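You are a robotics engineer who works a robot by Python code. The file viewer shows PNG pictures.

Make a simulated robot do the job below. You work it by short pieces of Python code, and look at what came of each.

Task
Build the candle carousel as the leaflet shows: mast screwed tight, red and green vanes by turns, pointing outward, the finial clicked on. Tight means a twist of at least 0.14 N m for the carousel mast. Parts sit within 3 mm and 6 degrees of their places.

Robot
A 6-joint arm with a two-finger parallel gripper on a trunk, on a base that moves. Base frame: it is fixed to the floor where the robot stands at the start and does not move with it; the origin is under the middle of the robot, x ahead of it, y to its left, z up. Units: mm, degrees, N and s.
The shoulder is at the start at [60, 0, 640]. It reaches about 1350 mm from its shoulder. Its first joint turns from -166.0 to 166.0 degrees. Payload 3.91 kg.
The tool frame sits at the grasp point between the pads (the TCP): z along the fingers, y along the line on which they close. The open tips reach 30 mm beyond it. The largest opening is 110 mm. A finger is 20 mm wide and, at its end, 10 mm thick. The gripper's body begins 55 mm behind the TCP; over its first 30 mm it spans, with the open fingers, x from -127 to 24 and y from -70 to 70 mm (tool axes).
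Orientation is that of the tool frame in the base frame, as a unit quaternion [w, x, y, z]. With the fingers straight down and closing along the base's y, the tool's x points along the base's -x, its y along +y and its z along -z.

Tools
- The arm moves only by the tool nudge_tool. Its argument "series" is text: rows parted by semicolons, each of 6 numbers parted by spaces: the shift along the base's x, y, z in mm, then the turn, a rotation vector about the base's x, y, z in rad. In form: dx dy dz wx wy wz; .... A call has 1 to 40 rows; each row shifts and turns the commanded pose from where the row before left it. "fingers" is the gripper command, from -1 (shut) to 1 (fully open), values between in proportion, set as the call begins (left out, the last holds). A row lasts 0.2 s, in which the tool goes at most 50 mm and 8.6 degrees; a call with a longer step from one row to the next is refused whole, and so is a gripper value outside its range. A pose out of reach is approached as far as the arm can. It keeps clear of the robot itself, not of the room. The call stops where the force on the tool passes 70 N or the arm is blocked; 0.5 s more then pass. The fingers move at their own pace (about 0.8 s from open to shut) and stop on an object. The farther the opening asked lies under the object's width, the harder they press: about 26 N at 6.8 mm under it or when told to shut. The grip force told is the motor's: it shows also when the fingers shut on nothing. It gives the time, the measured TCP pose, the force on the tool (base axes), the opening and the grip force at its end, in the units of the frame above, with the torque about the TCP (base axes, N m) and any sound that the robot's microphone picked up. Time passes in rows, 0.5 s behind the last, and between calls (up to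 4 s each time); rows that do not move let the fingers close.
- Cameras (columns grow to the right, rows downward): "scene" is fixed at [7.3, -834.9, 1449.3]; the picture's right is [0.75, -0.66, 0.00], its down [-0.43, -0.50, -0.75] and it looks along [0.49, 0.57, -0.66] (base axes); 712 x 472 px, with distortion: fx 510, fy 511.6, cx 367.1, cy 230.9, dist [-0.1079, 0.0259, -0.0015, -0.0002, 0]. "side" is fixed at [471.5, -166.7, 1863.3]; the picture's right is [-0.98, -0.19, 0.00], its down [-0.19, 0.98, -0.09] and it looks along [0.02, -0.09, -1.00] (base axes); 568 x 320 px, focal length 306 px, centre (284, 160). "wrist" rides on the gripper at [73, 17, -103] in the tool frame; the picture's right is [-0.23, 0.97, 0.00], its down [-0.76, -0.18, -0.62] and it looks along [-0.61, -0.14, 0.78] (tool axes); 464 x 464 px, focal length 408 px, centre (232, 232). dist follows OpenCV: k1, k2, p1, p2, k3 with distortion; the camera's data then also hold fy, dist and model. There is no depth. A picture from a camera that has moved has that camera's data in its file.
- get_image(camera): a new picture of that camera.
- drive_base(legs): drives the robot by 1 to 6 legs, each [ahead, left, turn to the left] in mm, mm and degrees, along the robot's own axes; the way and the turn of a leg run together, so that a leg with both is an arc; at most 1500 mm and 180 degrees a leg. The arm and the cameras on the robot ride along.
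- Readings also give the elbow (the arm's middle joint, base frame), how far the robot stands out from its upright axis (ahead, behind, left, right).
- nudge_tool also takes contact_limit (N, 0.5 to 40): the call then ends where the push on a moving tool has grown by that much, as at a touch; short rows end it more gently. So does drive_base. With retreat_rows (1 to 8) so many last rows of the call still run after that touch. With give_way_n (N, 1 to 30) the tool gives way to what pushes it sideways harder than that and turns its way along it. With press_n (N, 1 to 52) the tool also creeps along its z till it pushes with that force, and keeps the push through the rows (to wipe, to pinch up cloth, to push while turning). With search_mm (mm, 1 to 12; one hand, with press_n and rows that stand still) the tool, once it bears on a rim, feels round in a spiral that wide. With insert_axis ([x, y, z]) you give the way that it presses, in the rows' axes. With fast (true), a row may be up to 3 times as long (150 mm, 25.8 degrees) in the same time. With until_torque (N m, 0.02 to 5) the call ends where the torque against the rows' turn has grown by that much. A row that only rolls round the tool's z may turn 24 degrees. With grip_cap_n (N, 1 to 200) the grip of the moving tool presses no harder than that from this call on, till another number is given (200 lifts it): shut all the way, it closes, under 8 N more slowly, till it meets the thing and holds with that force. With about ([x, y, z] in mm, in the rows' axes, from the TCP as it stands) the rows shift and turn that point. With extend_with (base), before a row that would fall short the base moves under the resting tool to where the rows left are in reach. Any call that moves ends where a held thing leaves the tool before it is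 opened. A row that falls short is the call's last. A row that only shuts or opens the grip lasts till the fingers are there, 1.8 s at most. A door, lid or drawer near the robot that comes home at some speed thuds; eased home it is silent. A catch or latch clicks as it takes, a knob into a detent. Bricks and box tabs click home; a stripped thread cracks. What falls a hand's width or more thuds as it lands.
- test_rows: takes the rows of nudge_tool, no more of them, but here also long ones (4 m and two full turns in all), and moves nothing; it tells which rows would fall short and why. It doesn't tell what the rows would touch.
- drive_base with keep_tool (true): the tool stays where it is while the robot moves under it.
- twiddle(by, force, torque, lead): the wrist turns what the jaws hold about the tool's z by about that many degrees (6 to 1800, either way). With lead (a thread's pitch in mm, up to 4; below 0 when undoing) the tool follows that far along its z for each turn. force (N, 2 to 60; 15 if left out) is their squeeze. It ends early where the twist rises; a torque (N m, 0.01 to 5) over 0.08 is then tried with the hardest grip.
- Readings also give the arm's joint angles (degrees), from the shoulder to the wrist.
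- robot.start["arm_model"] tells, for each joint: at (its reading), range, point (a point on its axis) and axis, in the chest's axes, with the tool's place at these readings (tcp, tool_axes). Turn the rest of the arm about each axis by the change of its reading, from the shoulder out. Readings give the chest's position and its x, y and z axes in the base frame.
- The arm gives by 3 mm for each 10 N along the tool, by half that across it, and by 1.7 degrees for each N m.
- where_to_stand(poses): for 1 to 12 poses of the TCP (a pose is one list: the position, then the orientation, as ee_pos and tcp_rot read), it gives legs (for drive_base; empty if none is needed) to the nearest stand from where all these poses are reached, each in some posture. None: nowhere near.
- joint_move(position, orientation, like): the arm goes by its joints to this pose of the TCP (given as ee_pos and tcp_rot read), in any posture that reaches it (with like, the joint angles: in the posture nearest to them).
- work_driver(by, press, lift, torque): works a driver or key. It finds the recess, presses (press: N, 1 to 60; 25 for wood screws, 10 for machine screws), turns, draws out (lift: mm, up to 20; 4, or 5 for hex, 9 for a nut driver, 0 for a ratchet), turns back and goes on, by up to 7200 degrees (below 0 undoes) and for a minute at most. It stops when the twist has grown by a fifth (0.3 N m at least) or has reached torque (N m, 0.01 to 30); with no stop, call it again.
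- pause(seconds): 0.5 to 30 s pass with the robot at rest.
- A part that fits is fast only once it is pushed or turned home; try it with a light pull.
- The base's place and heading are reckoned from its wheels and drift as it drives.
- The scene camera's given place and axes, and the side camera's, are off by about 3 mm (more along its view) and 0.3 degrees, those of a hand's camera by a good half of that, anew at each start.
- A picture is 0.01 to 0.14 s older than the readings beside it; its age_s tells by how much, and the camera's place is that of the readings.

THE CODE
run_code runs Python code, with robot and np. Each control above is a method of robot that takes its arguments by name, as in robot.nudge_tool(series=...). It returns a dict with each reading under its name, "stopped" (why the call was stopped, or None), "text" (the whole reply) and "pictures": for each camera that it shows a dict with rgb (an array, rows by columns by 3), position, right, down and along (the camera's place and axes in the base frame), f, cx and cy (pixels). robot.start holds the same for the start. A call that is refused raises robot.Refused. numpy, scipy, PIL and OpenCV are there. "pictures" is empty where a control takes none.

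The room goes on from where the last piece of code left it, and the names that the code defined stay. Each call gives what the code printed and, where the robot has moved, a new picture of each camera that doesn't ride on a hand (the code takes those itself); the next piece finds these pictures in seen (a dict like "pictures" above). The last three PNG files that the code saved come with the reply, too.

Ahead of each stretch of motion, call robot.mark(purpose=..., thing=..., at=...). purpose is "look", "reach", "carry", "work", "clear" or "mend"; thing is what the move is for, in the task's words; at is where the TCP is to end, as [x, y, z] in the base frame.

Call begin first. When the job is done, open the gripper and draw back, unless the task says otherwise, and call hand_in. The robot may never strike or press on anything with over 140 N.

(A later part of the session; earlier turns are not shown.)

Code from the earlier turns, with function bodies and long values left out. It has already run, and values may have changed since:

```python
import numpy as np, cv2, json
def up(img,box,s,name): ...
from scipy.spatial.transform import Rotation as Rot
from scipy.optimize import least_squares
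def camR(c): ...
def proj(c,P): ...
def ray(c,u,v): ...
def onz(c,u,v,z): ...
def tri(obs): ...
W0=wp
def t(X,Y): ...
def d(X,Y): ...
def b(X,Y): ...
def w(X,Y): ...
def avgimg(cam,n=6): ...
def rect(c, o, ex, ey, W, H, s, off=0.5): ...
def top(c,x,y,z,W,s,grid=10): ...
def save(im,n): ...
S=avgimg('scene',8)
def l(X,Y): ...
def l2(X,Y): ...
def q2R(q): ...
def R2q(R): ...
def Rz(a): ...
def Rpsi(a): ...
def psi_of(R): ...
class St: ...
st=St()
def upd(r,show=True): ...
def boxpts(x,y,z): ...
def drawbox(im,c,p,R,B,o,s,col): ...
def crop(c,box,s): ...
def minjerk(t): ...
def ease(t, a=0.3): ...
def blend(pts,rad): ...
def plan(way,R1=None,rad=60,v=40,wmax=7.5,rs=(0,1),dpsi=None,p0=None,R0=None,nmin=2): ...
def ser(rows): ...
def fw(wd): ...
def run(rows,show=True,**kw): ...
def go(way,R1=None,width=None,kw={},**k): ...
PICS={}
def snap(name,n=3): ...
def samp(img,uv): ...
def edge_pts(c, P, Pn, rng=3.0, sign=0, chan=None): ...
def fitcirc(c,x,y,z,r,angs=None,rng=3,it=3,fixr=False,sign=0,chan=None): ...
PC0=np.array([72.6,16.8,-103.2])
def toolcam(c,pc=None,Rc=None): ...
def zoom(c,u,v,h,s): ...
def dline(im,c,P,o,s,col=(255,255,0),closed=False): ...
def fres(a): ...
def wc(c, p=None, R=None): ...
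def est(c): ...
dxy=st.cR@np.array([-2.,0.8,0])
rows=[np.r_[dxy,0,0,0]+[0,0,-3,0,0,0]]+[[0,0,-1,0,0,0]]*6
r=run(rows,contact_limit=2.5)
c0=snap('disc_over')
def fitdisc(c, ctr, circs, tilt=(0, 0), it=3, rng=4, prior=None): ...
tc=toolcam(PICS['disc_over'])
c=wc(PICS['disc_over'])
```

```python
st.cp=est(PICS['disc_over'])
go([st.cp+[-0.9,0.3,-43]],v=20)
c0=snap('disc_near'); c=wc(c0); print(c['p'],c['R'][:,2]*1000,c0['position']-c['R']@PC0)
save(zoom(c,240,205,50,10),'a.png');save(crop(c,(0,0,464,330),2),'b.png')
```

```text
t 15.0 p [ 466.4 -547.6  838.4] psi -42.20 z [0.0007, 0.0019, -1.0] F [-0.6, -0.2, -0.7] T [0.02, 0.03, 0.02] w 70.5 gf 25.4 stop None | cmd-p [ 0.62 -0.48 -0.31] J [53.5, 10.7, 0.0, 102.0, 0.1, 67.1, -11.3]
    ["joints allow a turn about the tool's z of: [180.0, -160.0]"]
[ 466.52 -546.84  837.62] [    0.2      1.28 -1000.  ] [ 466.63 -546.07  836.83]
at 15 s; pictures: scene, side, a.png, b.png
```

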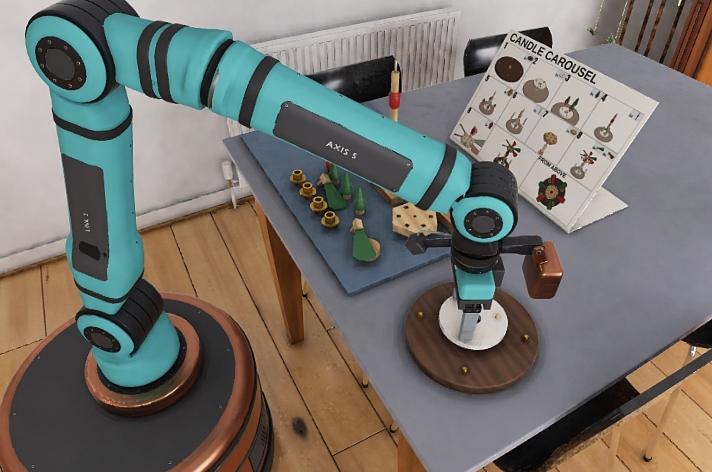

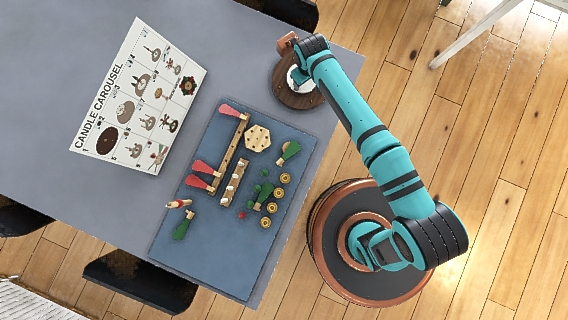

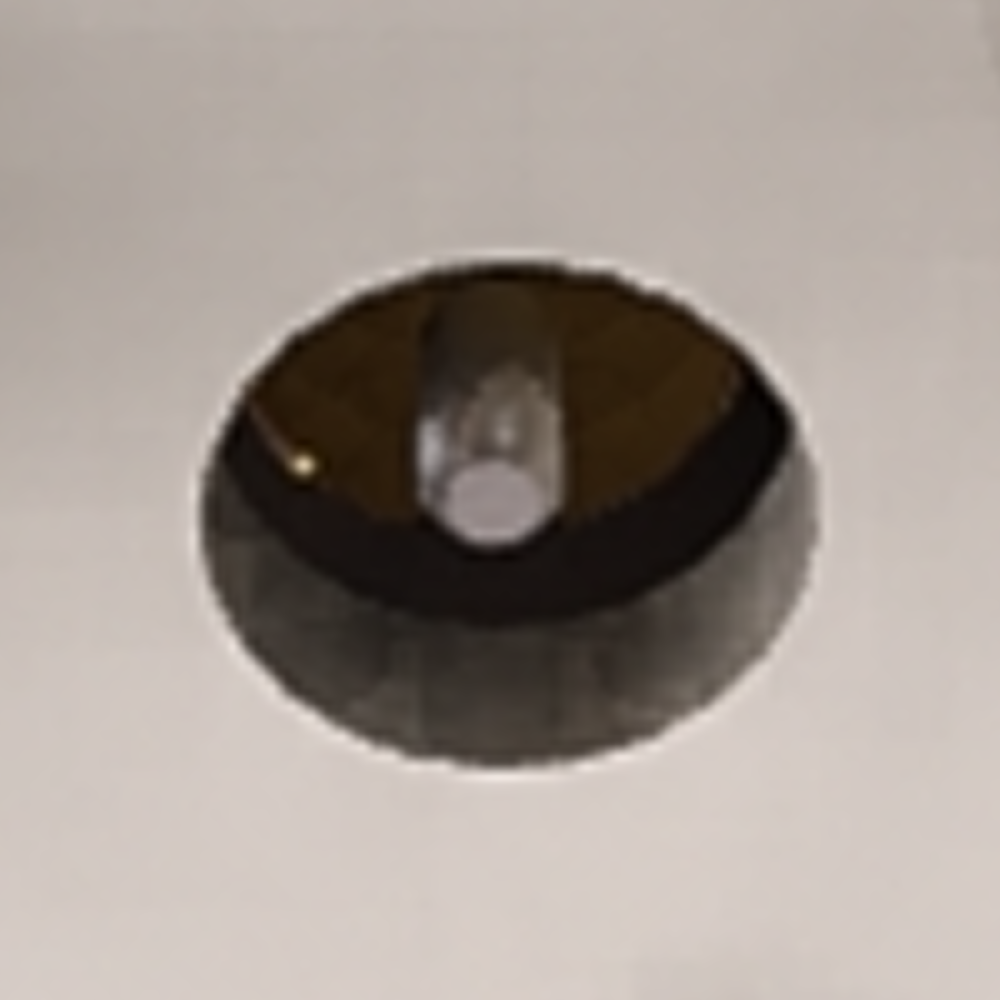

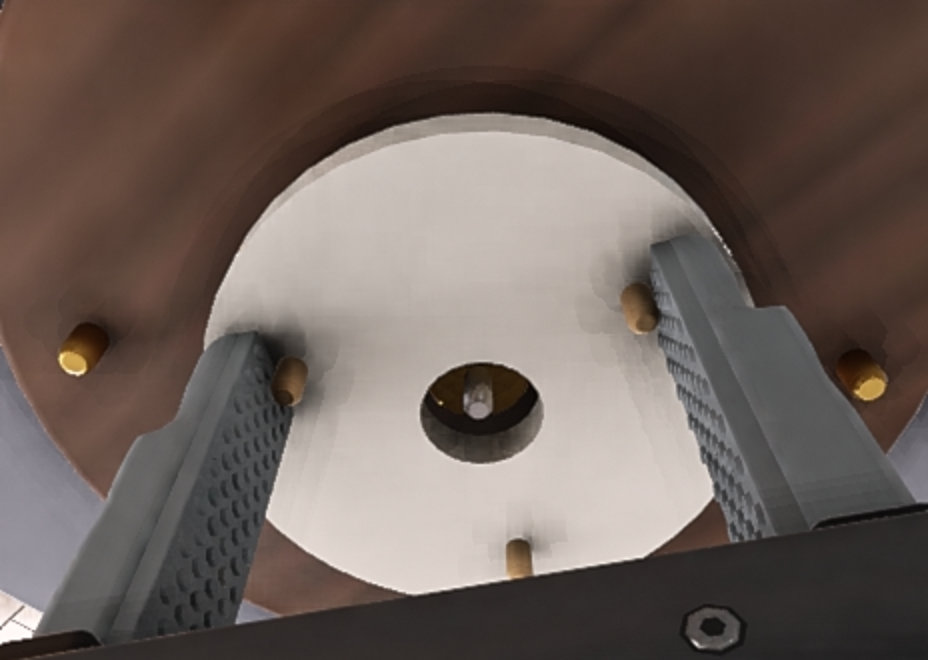

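```python
tc=toolcam(PICS['disc_near'])
for z in (45,46,47,48,49):
    a=onz(tc,73/2,362/2,z); b_=onz(tc,870/2,386/2,z); print(z,(a+b_)/2,np.linalg.norm(a-b_)/2)
for z in (28,30,32,34): print(onz(tc,190+49.5,155+50.3,z))
tc=toolcam(PICS['disc_over'])
for z in (88,89,90,91,92):
    a=onz(tc,201/3,398/3,z); b_=onz(tc,1212/3,434/3,z); print(z,(a+b_)/2,np.linalg.norm(a-b_)/2)
```

```text
45 [-17.75  -0.63  45.  ] 84.0206340262785
46 [-18.37  -0.76  46.  ] 84.59452178086897
47 [-18.99  -0.88  47.  ] 85.16840953545946
48 [-19.61  -1.01  48.  ] 85.74229729004993
49 [-20.23  -1.14  49.  ] 86.3161850446404
[-15.42   0.28  28.  ]
[-16.79   0.01  30.  ]
[-18.15  -0.26  32.  ]
[-19.51  -0.53  34.  ]
88 [-16.45  -0.19  88.  ] 84.60263101725191
89 [-16.92  -0.28  89.  ] 85.04930436858605
90 [-17.39  -0.38  90.  ] 85.49597771992019
91 [-17.86  -0.47  91.  ] 85.94265107125433
92 [-18.33  -0.57  92.  ] 86.38932442258847
at 15 s; pictures: none, as the robot has not moved
```

```python
def tdir(v): return st.cR@np.array(v,float)
def lower(dxy,total,first=2.5,step=2.,lim=4,**kw):
    rows=[np.r_[dxy[0],dxy[1],-first,0,0,0]]; rem=total-first
    n=int(np.ceil(rem/step)); rows+= [[0,0,-rem/n,0,0,0]]*n
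    r=run(rows,contact_limit=lim,**kw); st.cp=st.p.copy(); return r
r=lower(tdir([-0.9,-0.95,0]),19.5,first=2,step=2.5)
c0=snap('disc_down'); c=wc(c0); print(c['p'])
save(crop(c,(0,0,464,330),2),'b.png')
```

```text
t 17.4 p [ 467.6 -548.5  821.5] psi -42.20 z [0.0007, 0.0019, -1.0] F [0.1, -0.2, -0.2] T [0.02, -0.02, 0.04] w 70.5 gf 26.0 stop stopped in row 8: the force on the tool changed by as much as was asked; the commanded pose now lies on the row's line, as far along as the tool got | cmd-p [-0.56 -0.88 -2.91] J [53.5, 11.4, 0.0, 103.0, 0.1, 65.4, -11.4]
    ["joints allow a turn about the tool's z of: [180.0, -160.0]", "stopped in row 8: the force on the tool changed by as much as was asked; the commanded pose now lies on the row's line, as far along as the tool got"]
[ 467.11 -548.44  820.71]
at 17 s; pictures: scene, side, b.png
```

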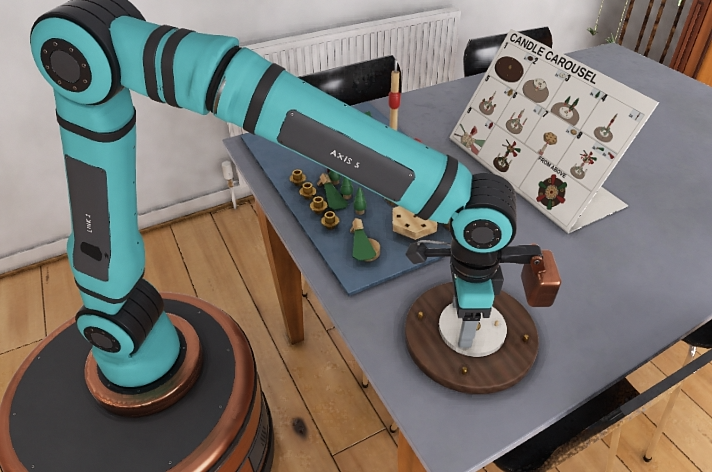

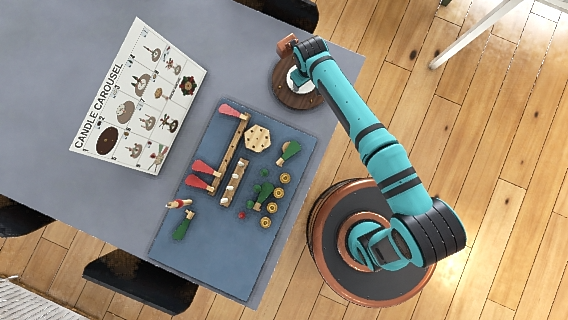

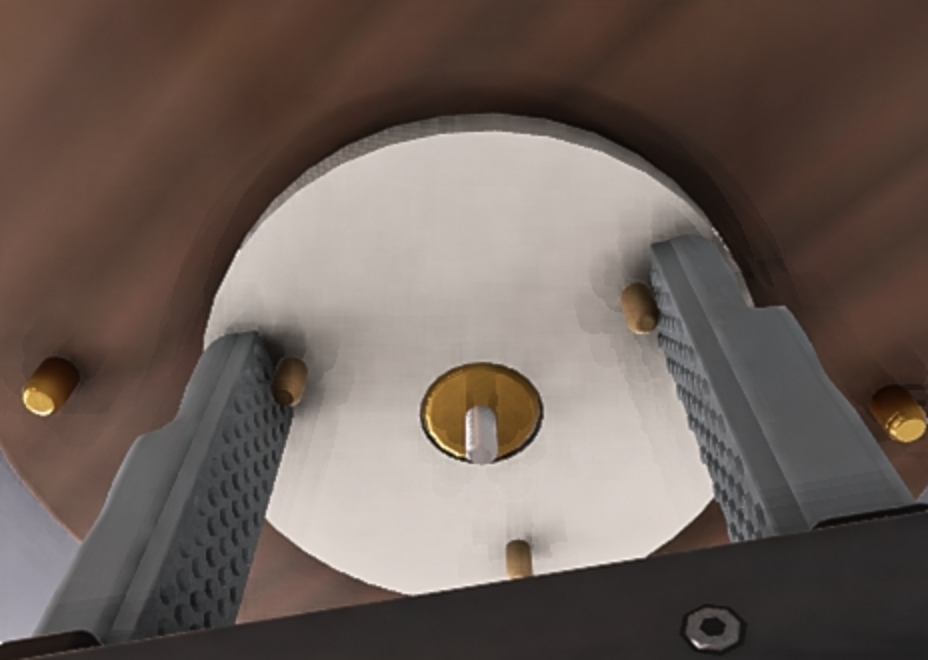

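```python
tc=toolcam(PICS['disc_down'])
print(fitcirc(tc,-18,0.3,30.3,12,angs=np.r_[-70:70:6.],rng=3,sign=1)[:2])
for z in (29,30,31):
    a=onz(tc,38/2,401/2,z); b_=onz(tc,906/2,427/2,z); print(z,(a+b_)/2,np.linalg.norm(a-b_)/2)
for z in (16,18,20): print(onz(tc,482/2,455/2,z))
st.cp=est(PICS['disc_down'])
robot.mark(purpose='clear',thing='white disc',at=[467,-548,880])
run([[0]*6,[0]*6],fingers=fw(80))
robot.mark(purpose='reach',thing='tree',at=[544,-200,810])
p=st.cp.copy()
rows,Ps,Rs=plan([[p[0],p[1],925],[540,-205,925],[543,-200.5,890]],Rpsi(-12.7),rad=[70,60],rs=(0.15,0.95))
run(rows[:3],show=False); run(rows[3:],fingers=fw(44)) if False else None
```

```text
(array([-18.19,   0.21,  30.3 ,  12.06]), np.float64(0.04))
29 [-16.86  -0.33  29.  ] 84.5436724653003
30 [-17.55  -0.47  30.  ] 85.19198347859285
31 [-18.23  -0.61  31.  ] 85.8402944918854
[-16.96   0.31  16.  ]
[-18.49   0.01  18.  ]
[-20.02  -0.28  20.  ]
t 17.9 p [ 467.7 -548.7  821.1] psi -42.20 z [-0.0011, 0.0026, -1.0] F [-0.5, -0.2, 0.7] T [-0.04, 0.0, -0.01] w 79.7 gf 0.2 stop None | cmd-p [-0.59  0.26 -0.39] J [53.5, 11.4, 0.0, 103.0, 0.1, 65.5, -11.4]
    ['mean force: [-0.12, -0.18, -0.31]', "joints allow a turn about the tool's z of: [180.0, -160.0]"]
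at 19 s; pictures: scene, side
```

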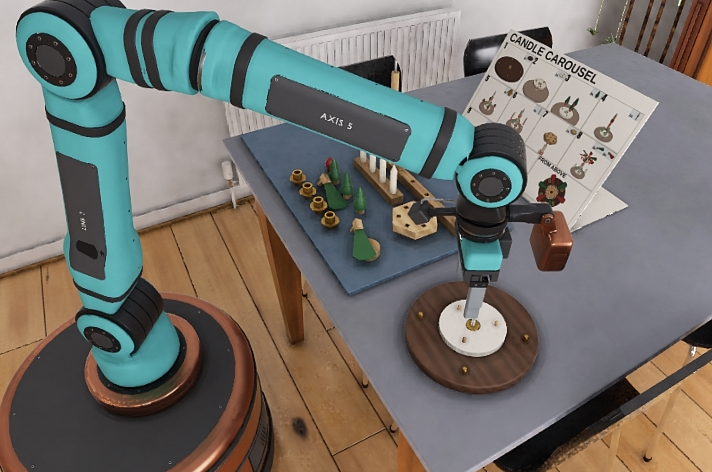

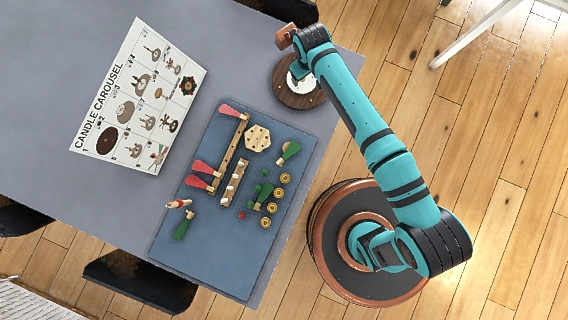

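```python
c0=snap('disc_left'); print(est(c0),st.cp)
save(crop(c0,(0,0,464,330),3),'b.png')
run(rows[3:],fingers=fw(44))
c0=snap('tree3_pre'); c=wc(c0); print(c['p'],c['R'][:,2]*1000)
save(crop(c,(0,0,464,330),3),'a.png')
```

```text
[ 470.58 -544.94  892.46] [ 468.65 -541.21  893.04]
t 21.9 p [ 542.1 -201.5  889.6] psi -12.86 z [0.002, -0.0002, -1.0] F [0.3, -0.4, -0.2] T [-0.02, -0.01, -0.02] w 43.7 gf 0.1 stop None | cmd-p [0.9 1.  0.4] J [22.7, -5.6, 0.0, 114.9, 0.1, 70.4, -9.8]
    ["joints allow a turn about the tool's z of: [180.0, -160.0]"]
[ 541.99 -201.11  889.47] [    0.92     0.44 -1000.  ]
at 22 s; pictures: scene, side, b.png, a.png
```

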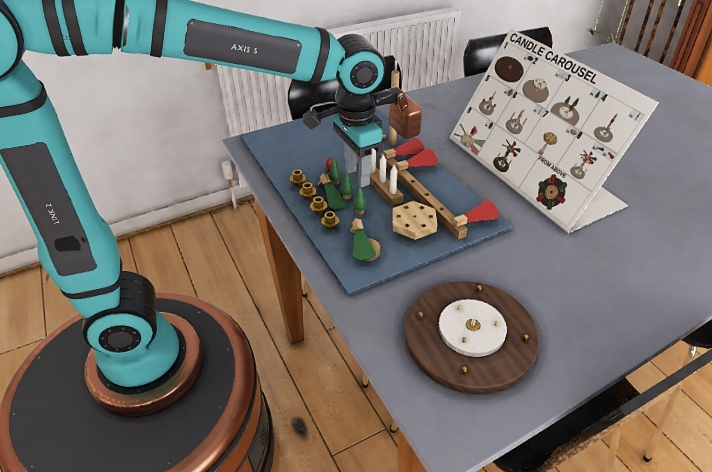

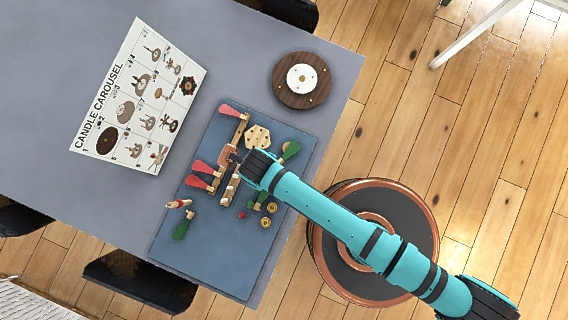

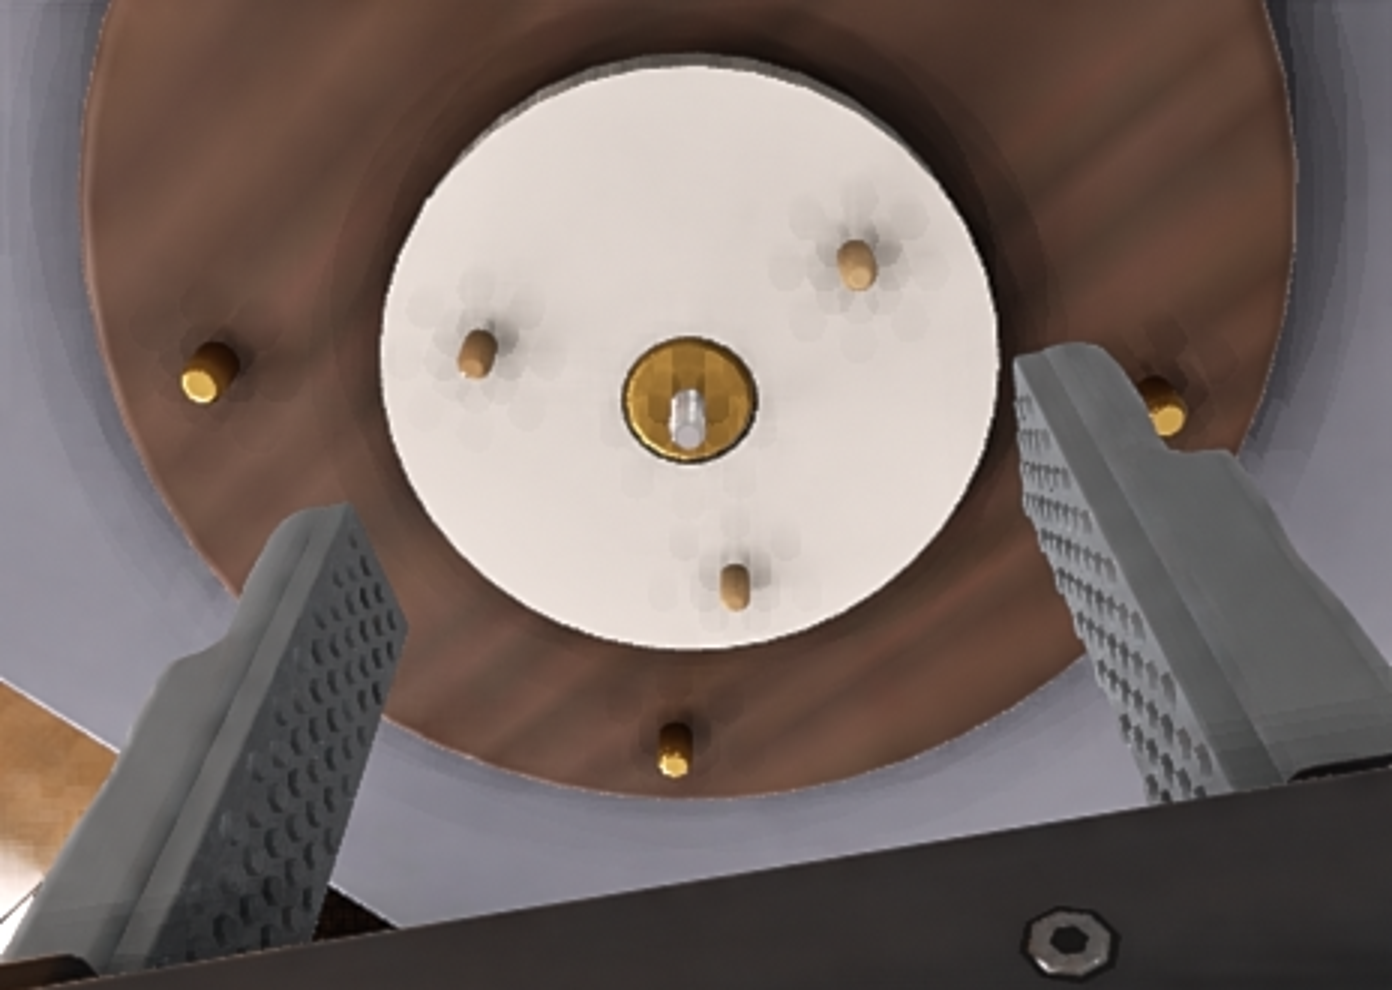

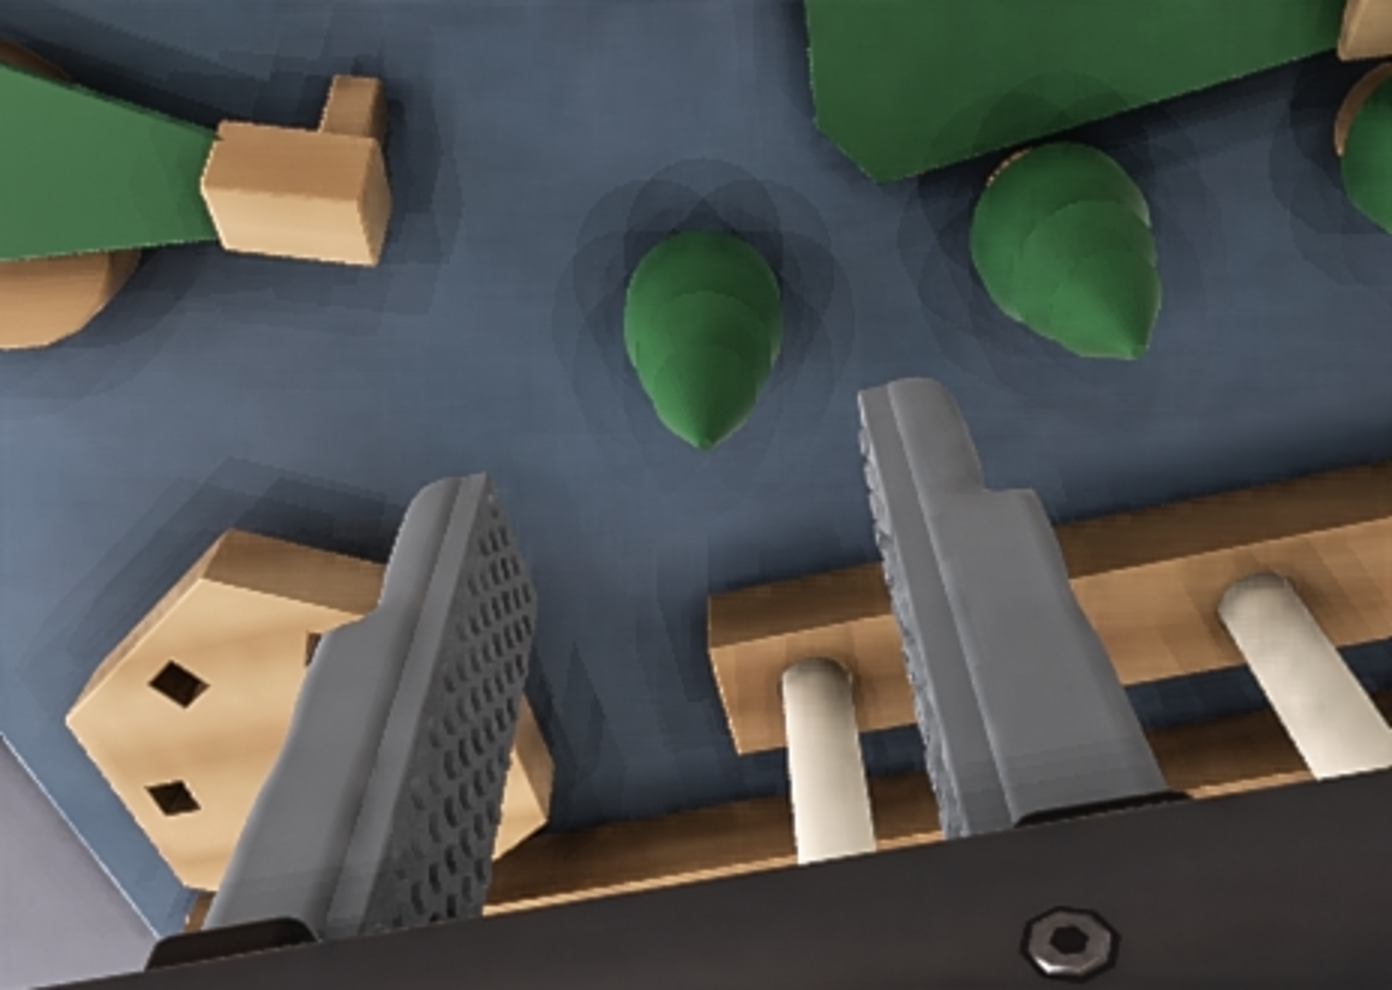

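```python
c=wc(PICS['disc_left'])
dd=fitdisc(c,[480.5,-560,790.4],[(0,54,np.r_[-110:100:4.],-1)],rng=8,prior=lambda a:a[3:5]*3); print(dd)
o=dd[0][:3]
for X,Y in ((473,366),(859,279),(735,601)):
    q=onz(c,X/3,Y/3,o[2]+12)-o; print('peg',q,np.hypot(*q[:2]),np.degrees(np.arctan2(q[1],q[0])))
for X,Y in ((200,386),(1169,421),(674,765)):
    q=onz(c,X/3,Y/3,o[2])-o; print('pin',q,np.hypot(*q[:2]),np.degrees(np.arctan2(q[1],q[0])))
print('stud',onz(c,688/3,437/3,o[2]+12)-o)
c=wc(PICS['tree3_pre']); w0=wc(W0)
print('tip3',tri([(c,706/3,447/3),(w0,681/2,52/2),t(450,683),d(745,495)]))
print('tip2',tri([(c,1138/3,356/3),(w0,818/2,52/2),t(384,610),d(700,591)]))
for z in (782,785,788,791):
    o3=onz(c,703/3,312/3,z); o2=onz(c,1060/3,225/3,z)
    print(z,fitcirc(c,o3[0],o3[1],z,13,angs=np.r_[70:260:6.],rng=4,chan=(-1,2,-1),sign=-1)[:2],fitcirc(c,o2[0],o2[1],z,13,angs=np.r_[230:300:6.,80:120:6.],rng=4,chan=(-1,2,-1),sign=-1)[:2])
for z in (835,838,841): print(onz(c,706/3,447/3,z),onz(c,1138/3,356/3,z))
save(np.hstack([zoom(c,235,112,45,7),zoom(S,360,200,22.5,14)]),'a.png')
```

```text
(array([ 481.43, -560.79,  792.1 ,    0.  ,    0.02]), np.float64(0.07))
peg [-35.88 -10.08  12.  ] 37.27164645057284 -164.30651811965183
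peg [ 6.88 36.66 12.  ] 37.30354317578272 79.37522810972256
peg [ 26.17 -23.26  12.  ] 35.00992726379789 -41.628276736916256
pin [-72.43 -45.99   0.  ] 85.79796189803537 -147.5852228036697
pin [72.46 45.7   0.  ] 85.66329369916271 32.23750185279265
pin [ 45.42 -72.48   0.  ] 85.52930038616488 -57.92746766564547
stud [ 0.11 -0.65 12.  ]
tip3 (array([ 544.07, -200.09,  838.11]), [[-1.2, -3.6], [-0.3, 4.0], [0.2, -0.2], [0.5, 0.3]])
tip2 (array([ 557.25, -143.83,  837.63]), [[-0.9, -3.9], [1.7, 3.8], [0.7, 0.1], [0.8, 0.1]])
782 (array([ 547.89, -201.49,  782.  ,   13.6 ]), np.float64(0.07)) (array([ 561.5 , -142.67,  782.  ,   13.97]), np.float64(0.19))
785 (array([ 546.83, -201.  ,  785.  ,   13.39]), np.float64(0.07)) (array([ 560.3 , -143.01,  785.  ,   13.77]), np.float64(0.19))
788 (array([ 545.77, -200.5 ,  788.  ,   13.19]), np.float64(0.05)) (array([ 559.08, -143.36,  788.  ,   13.6 ]), np.float64(0.22))
791 (array([ 544.75, -200.02,  791.  ,   13.01]), np.float64(0.06)) (array([ 557.92, -143.73,  791.  ,   13.41]), np.float64(0.22))
[ 547.21 -201.02  835.  ] [ 560.43 -143.5   835.  ]
[ 545.81 -200.38  838.  ] [ 558.78 -143.96  838.  ]
[ 544.42 -199.73  841.  ] [ 557.14 -144.42  841.  ]
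at 22 s; pictures: a.png
```

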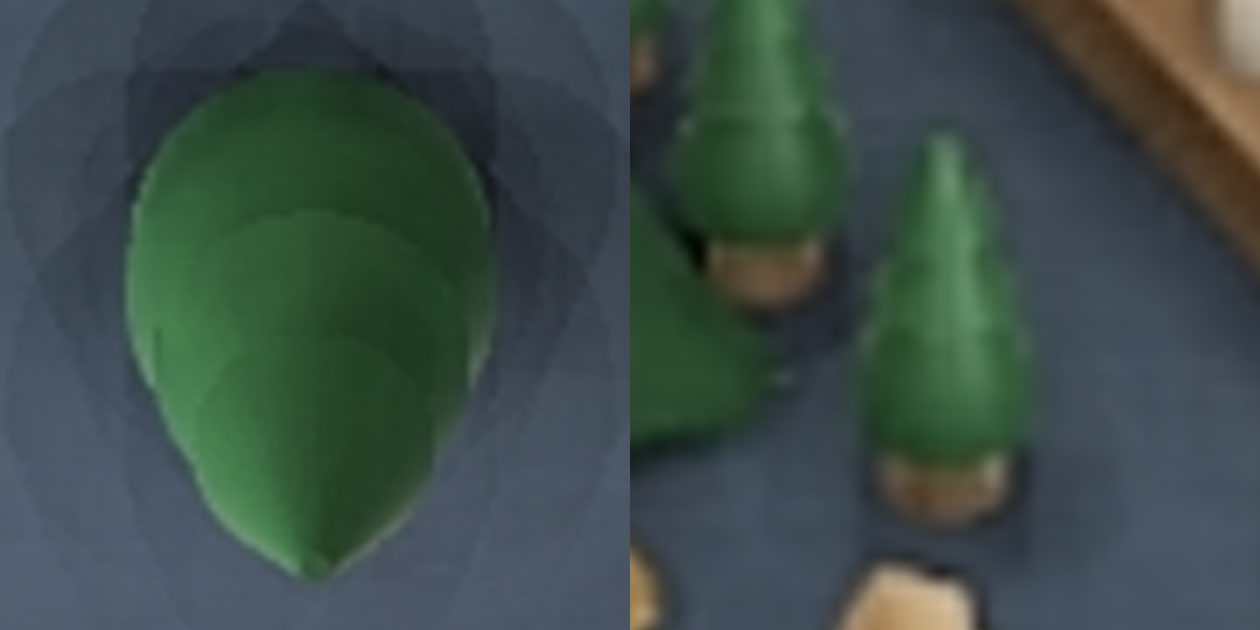

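```python
def Ry(a): return Rot.from_euler('y',a,degrees=True).as_matrix()
def Rx(a): return Rot.from_euler('x',a,degrees=True).as_matrix()
def Rpt(psi,tilt=0): return Rpsi(psi)@Ry(-tilt)
def sync(name=None):
    c0=snap(name or 'tmp'); c=wc(c0); st.cp=c['p'].copy(); c['w']=c0['w']; return c
st.cp=est(PICS['tree3_pre'])
RT=Rpt(-12.7,10)
G=np.array([545.4,-200.3,789.])
go([G-22*RT[:,2]],RT,v=25,rs=(0,0.8))
c=sync('tree3_at'); print(c['p'],c['p']+22*c['R'][:,2])
for z in (786,789,792):
    print(fitcirc(c,G[0],G[1],z,13,angs=np.r_[100:240:6.],rng=8,chan=(-1,2,-1),sign=-1)[:2])
save(crop(c,(0,0,464,330),3),'a.png')
```

```text
t 23.5 p [ 542.  -199.4  811.6] psi -12.79 z [0.1702, -0.0371, -0.9847] F [-0.1, -0.1, -0.2] T [0.02, -0.03, 0.02] w 43.7 gf 0.0 stop None | cmd-p [-0.33 -0.06 -0.93] J [23.2, -6.3, 0.0, 124.7, 2.4, 51.6, -11.7]
    ["joints allow a turn about the tool's z of: [180.0, -160.0]"]
[ 541.76 -199.29  811.53] [ 545.53 -200.12  789.87]
(array([ 544.55, -200.41,  786.  ,   13.  ]), np.float64(0.04))
(array([ 542.3 , -199.39,  789.  ,   12.7 ]), np.float64(0.05))
(array([ 544.4 , -199.69,  792.  ,   14.06]), np.float64(0.38))
at 23 s; pictures: scene, side, a.png
```

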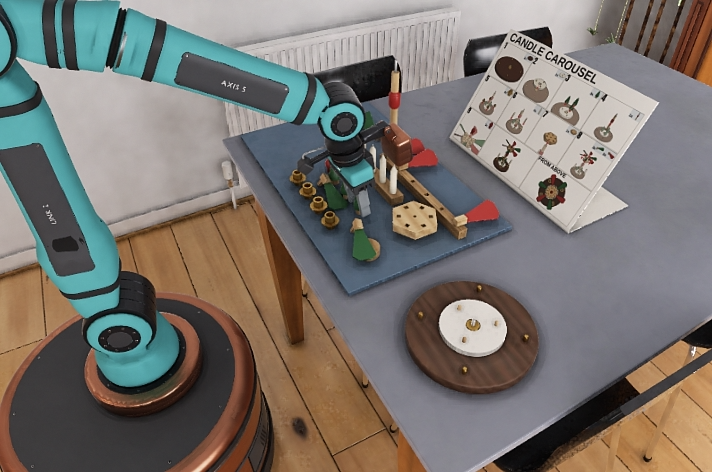

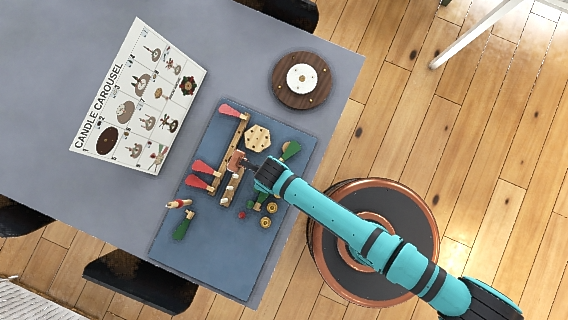

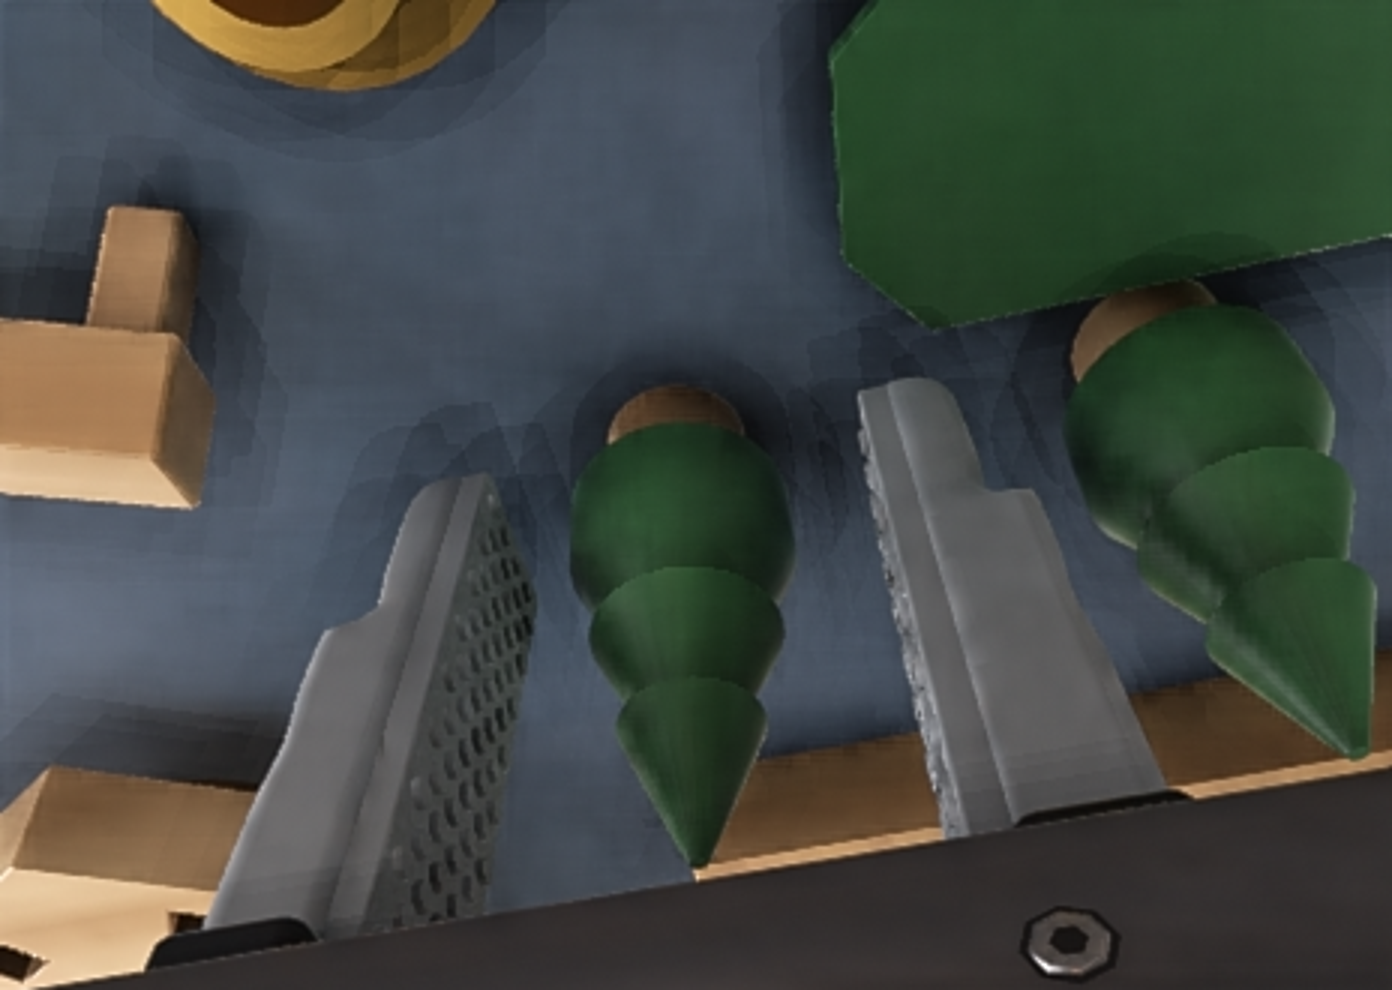

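```python
c=wc(PICS['tree3_at']); c1=wc(PICS['tree3_pre'])
tip=tri([(c1,706/3,446/3),(c,700/3,865/3)]); print(tip)
print('tip2',tri([(c1,1137/3,355/3),(c,1357/3,754/3)]))
print('trunk',[fitcirc(c,545.4,-200.3,z,9,angs=np.r_[115:225:5.],rng=6,chan=(1,0,-1),sign=-1)[:2] for z in (769,770.5,772)])
def near_on_axis(c,u,v,xy):
    d_=ray(c,u,v); o=c['position']; s=((np.array(xy)-o[:2])@d_[:2])/(d_[:2]@d_[:2]); return o+s*d_
def rev_overlay(im,c,o,s,base,prof,ax=(0,0,1),col=(255,255,0)):
    ax=np.array(ax,float); e1=np.cross(ax,[0,1,0.]); e1/=np.linalg.norm(e1); e2=np.cross(ax,e1); an=np.radians(np.arange(0,361,10))
    for z,r in prof: dline(im,c,np.array(base)+z*ax+r*(np.outer(np.cos(an),e1)+np.outer(np.sin(an),e2)),o,s,col)
TREE=[(0,9),(16,13),(24,13),(36,10.3),(49,7.3),(69,0.8)]
im=zoom(c,228,208,90,6); rev_overlay(im,c,np.array([138,118]),6,[544.9,-200.3,770.3],TREE); save(im,'a.png')
```

```text
(array([ 547.69, -201.51,  833.45]), [[-0.6, 0.0], [0.8, -0.1]])
tip2 (array([ 561.55, -143.39,  832.63]), [[-0.4, 0.2], [0.7, -0.2]])
trunk [(array([ 546.69, -201.57,  769.  ,    8.72]), np.float64(0.05)), (array([ 545.74, -201.14,  770.5 ,    8.7 ]), np.float64(0.05)), (array([ 544.67, -200.67,  772.  ,    8.55]), np.float64(0.06))]
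at 23 s; pictures: a.png
```

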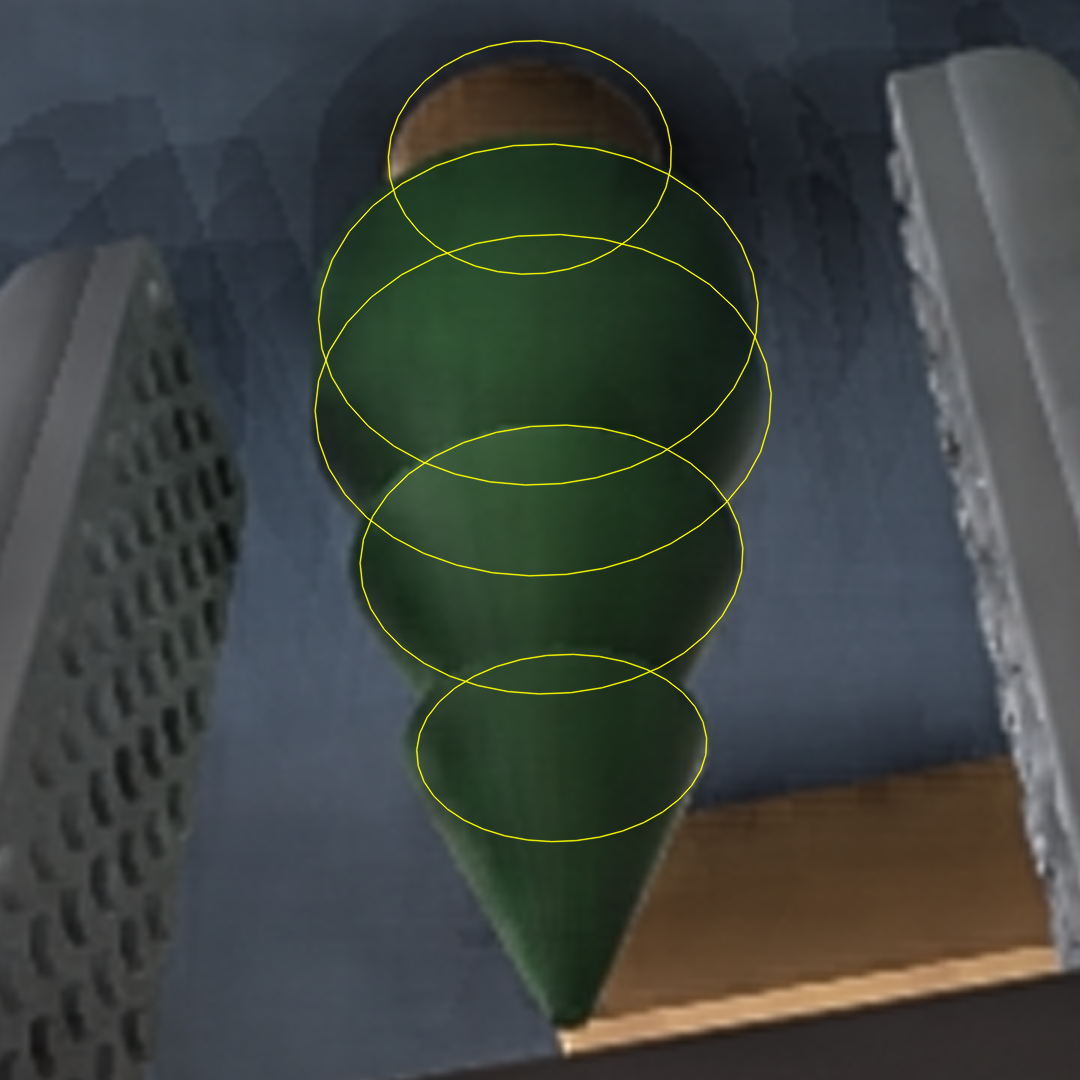

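```python
run([[0.9,-1.1,-1.2,0,0,0]],show=False)
c=sync('tree3_b'); print(c['p'])
run([[0]*6,[0]*6],fingers=-1)
c=sync('tree3_g'); print(c['p'])
f_=fitcirc(c,546,-201.2,769.7,8.8,angs=np.r_[115:225:5.],rng=6,chan=(1,0,-1),sign=-1,fixr=True); print(f_[:2])
foot=f_[0][:3]-c['p']; print('foot rel',foot)
im=zoom(c,228,208,90,5); rev_overlay(im,c,np.array([138,118]),5,c['p']+foot,[(0,8.8),(14,13),(22,13),(34,10.5),(47,7.5),(65,0.8)]); save(im,'a.png')
```

```text
[ 542.2  -199.97  808.91]
t 24.8 p [ 542.5 -199.6  808.9] psi -12.79 z [0.1702, -0.0371, -0.9847] F [-0.1, -0.3, -0.6] T [0.01, -0.01, -0.02] w 25.5 gf 25.8 stop None | cmd-p [-0.3  -0.37  0.01] J [23.3, -6.2, 0.0, 124.8, 2.5, 51.4, -11.8]
    ['mean force: [0.18, -0.2, -0.1]', "joints allow a turn about the tool's z of: [180.0, -160.0]"]
[ 542.27 -199.75  808.73]
(array([ 547.24, -200.82,  769.7 ,    8.8 ]), np.float64(0.03))
foot rel [  4.97  -1.07 -39.03]
at 25 s; pictures: scene, side, a.png
```

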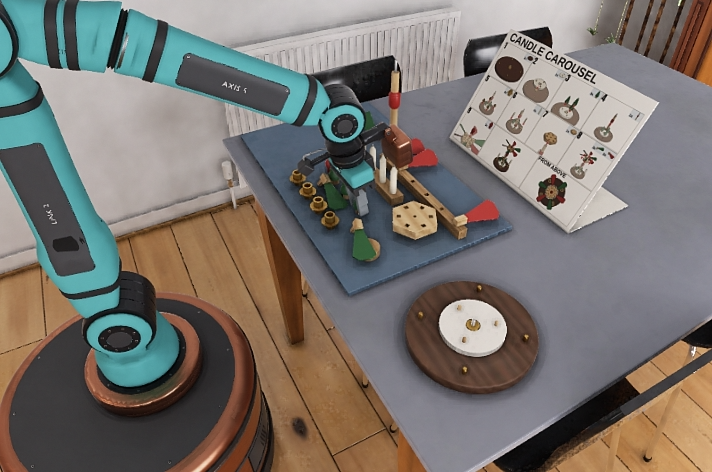

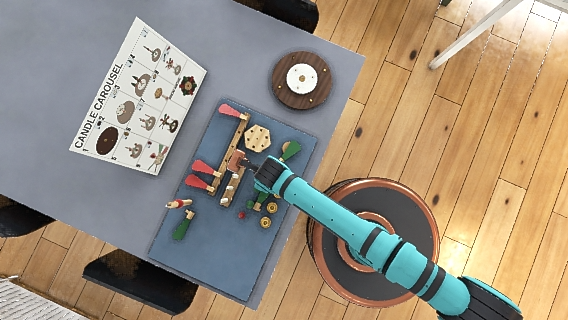

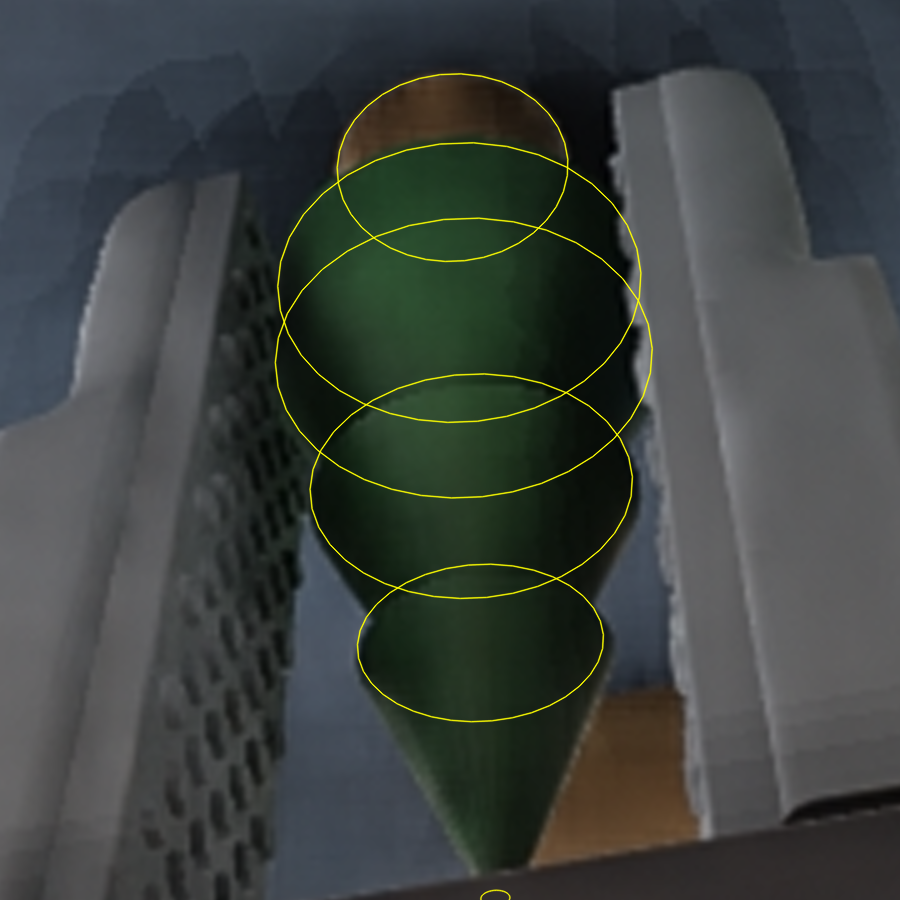

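```python
BC=np.array([480.8,-560.4]); ZD=790.7
PEG={k:BC+37.7*np.array([np.cos(np.radians(a)),np.sin(np.radians(a))]) for k,a in (('A',77.7),('B',197.7),('C',317.7))}
foot=np.array([4.9,-1.1,-39.0])
tg=np.r_[PEG['C'],ZD+31]-foot
robot.mark(purpose='carry',thing='tree',at=(np.r_[PEG['C'],ZD]-foot).round().tolist())
p=st.cp.copy()
go([[p[0],p[1],915],[tg[0],tg[1],915],tg],RT,rad=[55,45])
c=sync('tree3_o'); print(c['p'])
save(crop(c,(0,0,464,330),3),'a.png')
```

```text
t 28.3 p [ 504.9 -587.2  861.1] psi -12.79 z [0.1702, -0.0371, -0.9847] F [-0.8, -0.9, -0.5] T [0.02, 0.01, -0.01] w 25.5 gf 26.2 stop None | cmd-p [-1.12  2.53 -0.4 ] J [54.8, 12.7, 0.0, 97.1, 7.7, 62.8, -45.1]
    ["joints allow a turn about the tool's z of: [210.0, -120.0]"]
[ 504.3  -587.1   860.96]
at 28 s; pictures: scene, side, a.png
```

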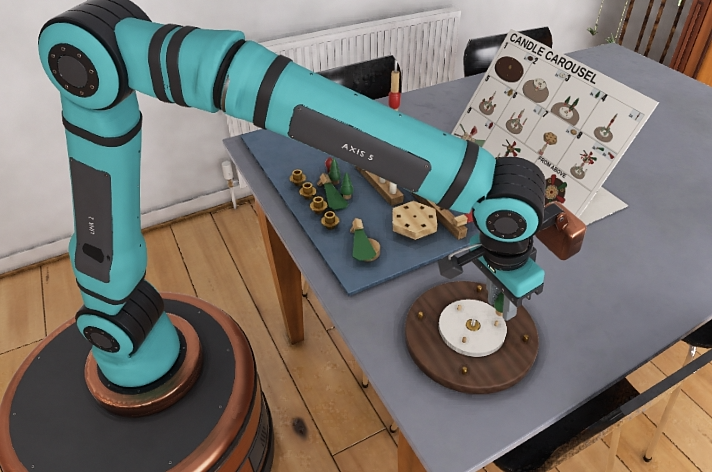

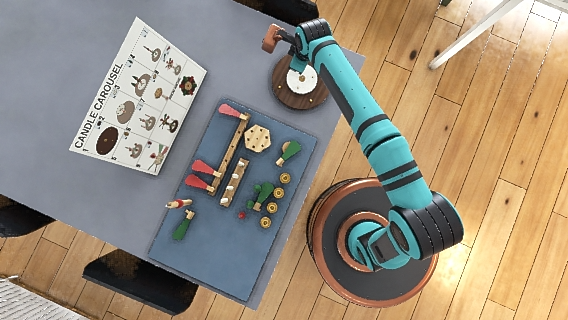

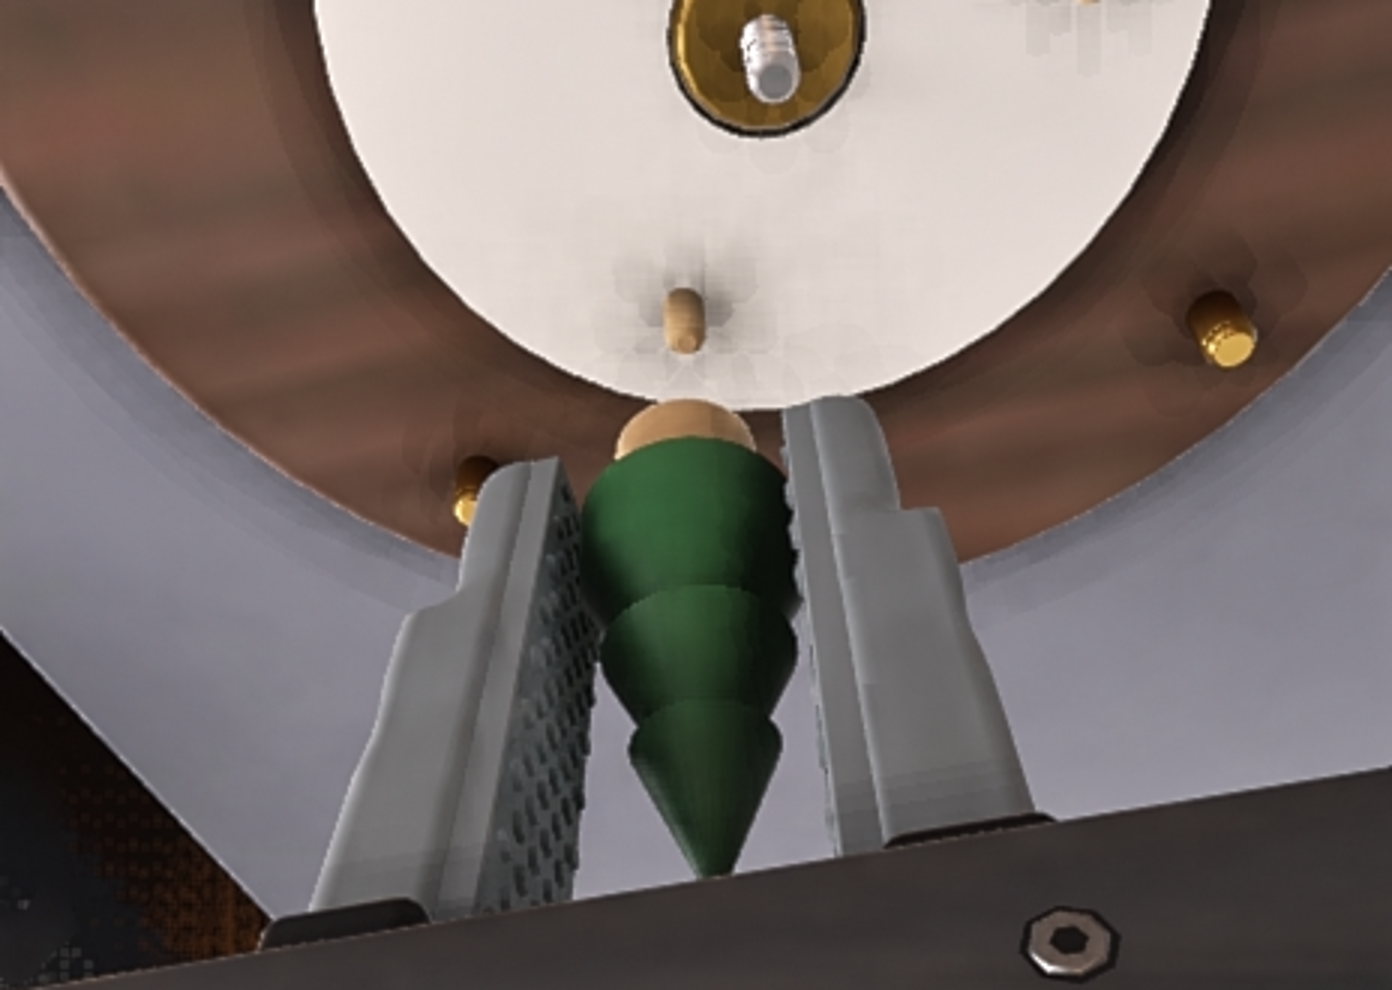

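```python
def angs_toward(c,xy,half,step=5,flip=False):
    a=np.degrees(np.arctan2(*(c['position'][:2]-np.array(xy)[:2])[::-1]))+(180 if flip else 0)
    return np.arange(a-half,a+half+.1,step)
def vis(c,P,m=4,vmax=280):
    uv=proj(c,P); return (uv[:,0]>m)&(uv[:,0]<464-m)&(uv[:,1]>m)&(uv[:,1]<vmax)
def fit_discrim(c,rng=8):
    an=np.arange(0,360,2.); U=np.stack([np.cos(np.radians(an)),np.sin(np.radians(an)),0*an],1); P=np.r_[BC,ZD]+54*U
    back=((c['position'][:2]-P[:,:2])*U[:,:2]).sum(1)<-5   # side wall hidden
    e,g=edge_pts(c,P,P+.3*U,rng,-1)
    ins=samp(c['rgb'],proj(c,P-4*U)); out=samp(c['rgb'],proj(c,P+4*U))
    ok=vis(c,P,10)&back&(g>25)&(ins.min(1)>140)&(out[:,0]>out[:,2]*1.12)
    a,res=fitdisc(c,np.r_[BC,ZD],[(0,54,an[ok],-1)],rng=rng,prior=lambda a:a[3:5]*5)
    return a[:3],res,ok.sum()
def footfit(c,g,r=8.8,chan=(1,1,1),half=50):
    f_=fitcirc(c,g[0],g[1],g[2],r,angs=angs_toward(c,g,half),rng=4,fixr=True); return f_[0][:3],f_[1]
def tree_over(c,k):
    o,res,n=fit_discrim(c); print('disc',o,res,n)
    g=PEG[k]+o[:2]-BC
    pf=fitcirc(c,g[0],g[1],o[2],3,angs=angs_toward(c,g,80,10),rng=5,chan=(-0.3,0,1),sign=1,fixr=True); pg=pf[0][:3]; print('peg',pg,pf[1],'rel disc',pg-o,np.hypot(*(pg-o)[:2]))
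    ft,res=footfit(c,c['p']+foot); print('foot',ft,res,'rel',ft-c['p'])
    u,v=proj(c,pg+[0,0,22])[0]; im=zoom(c,u,v,45,8); oo=np.array([u-45,v-45])
    rev_overlay(im,c,oo,8,pg,[(0,3),(9,3),(12,1.8)]); rev_overlay(im,c,oo,8,ft,[(0,8.8)]); save(im,'a.png')
    print('move',pg-ft); return pg-ft
mv=tree_over(c,'C')
```

```text
disc [ 480.24 -561.68  789.  ] 0.11 84
peg [ 508.26 -586.66  789.  ] 0.09 rel disc [ 28.03 -24.97   0.  ] 37.5369378883377
foot [ 509.19 -588.34  821.96] 0.06 rel [  4.88  -1.23 -39.  ]
move [ -0.92   1.68 -32.96]
at 28 s; pictures: a.png
```

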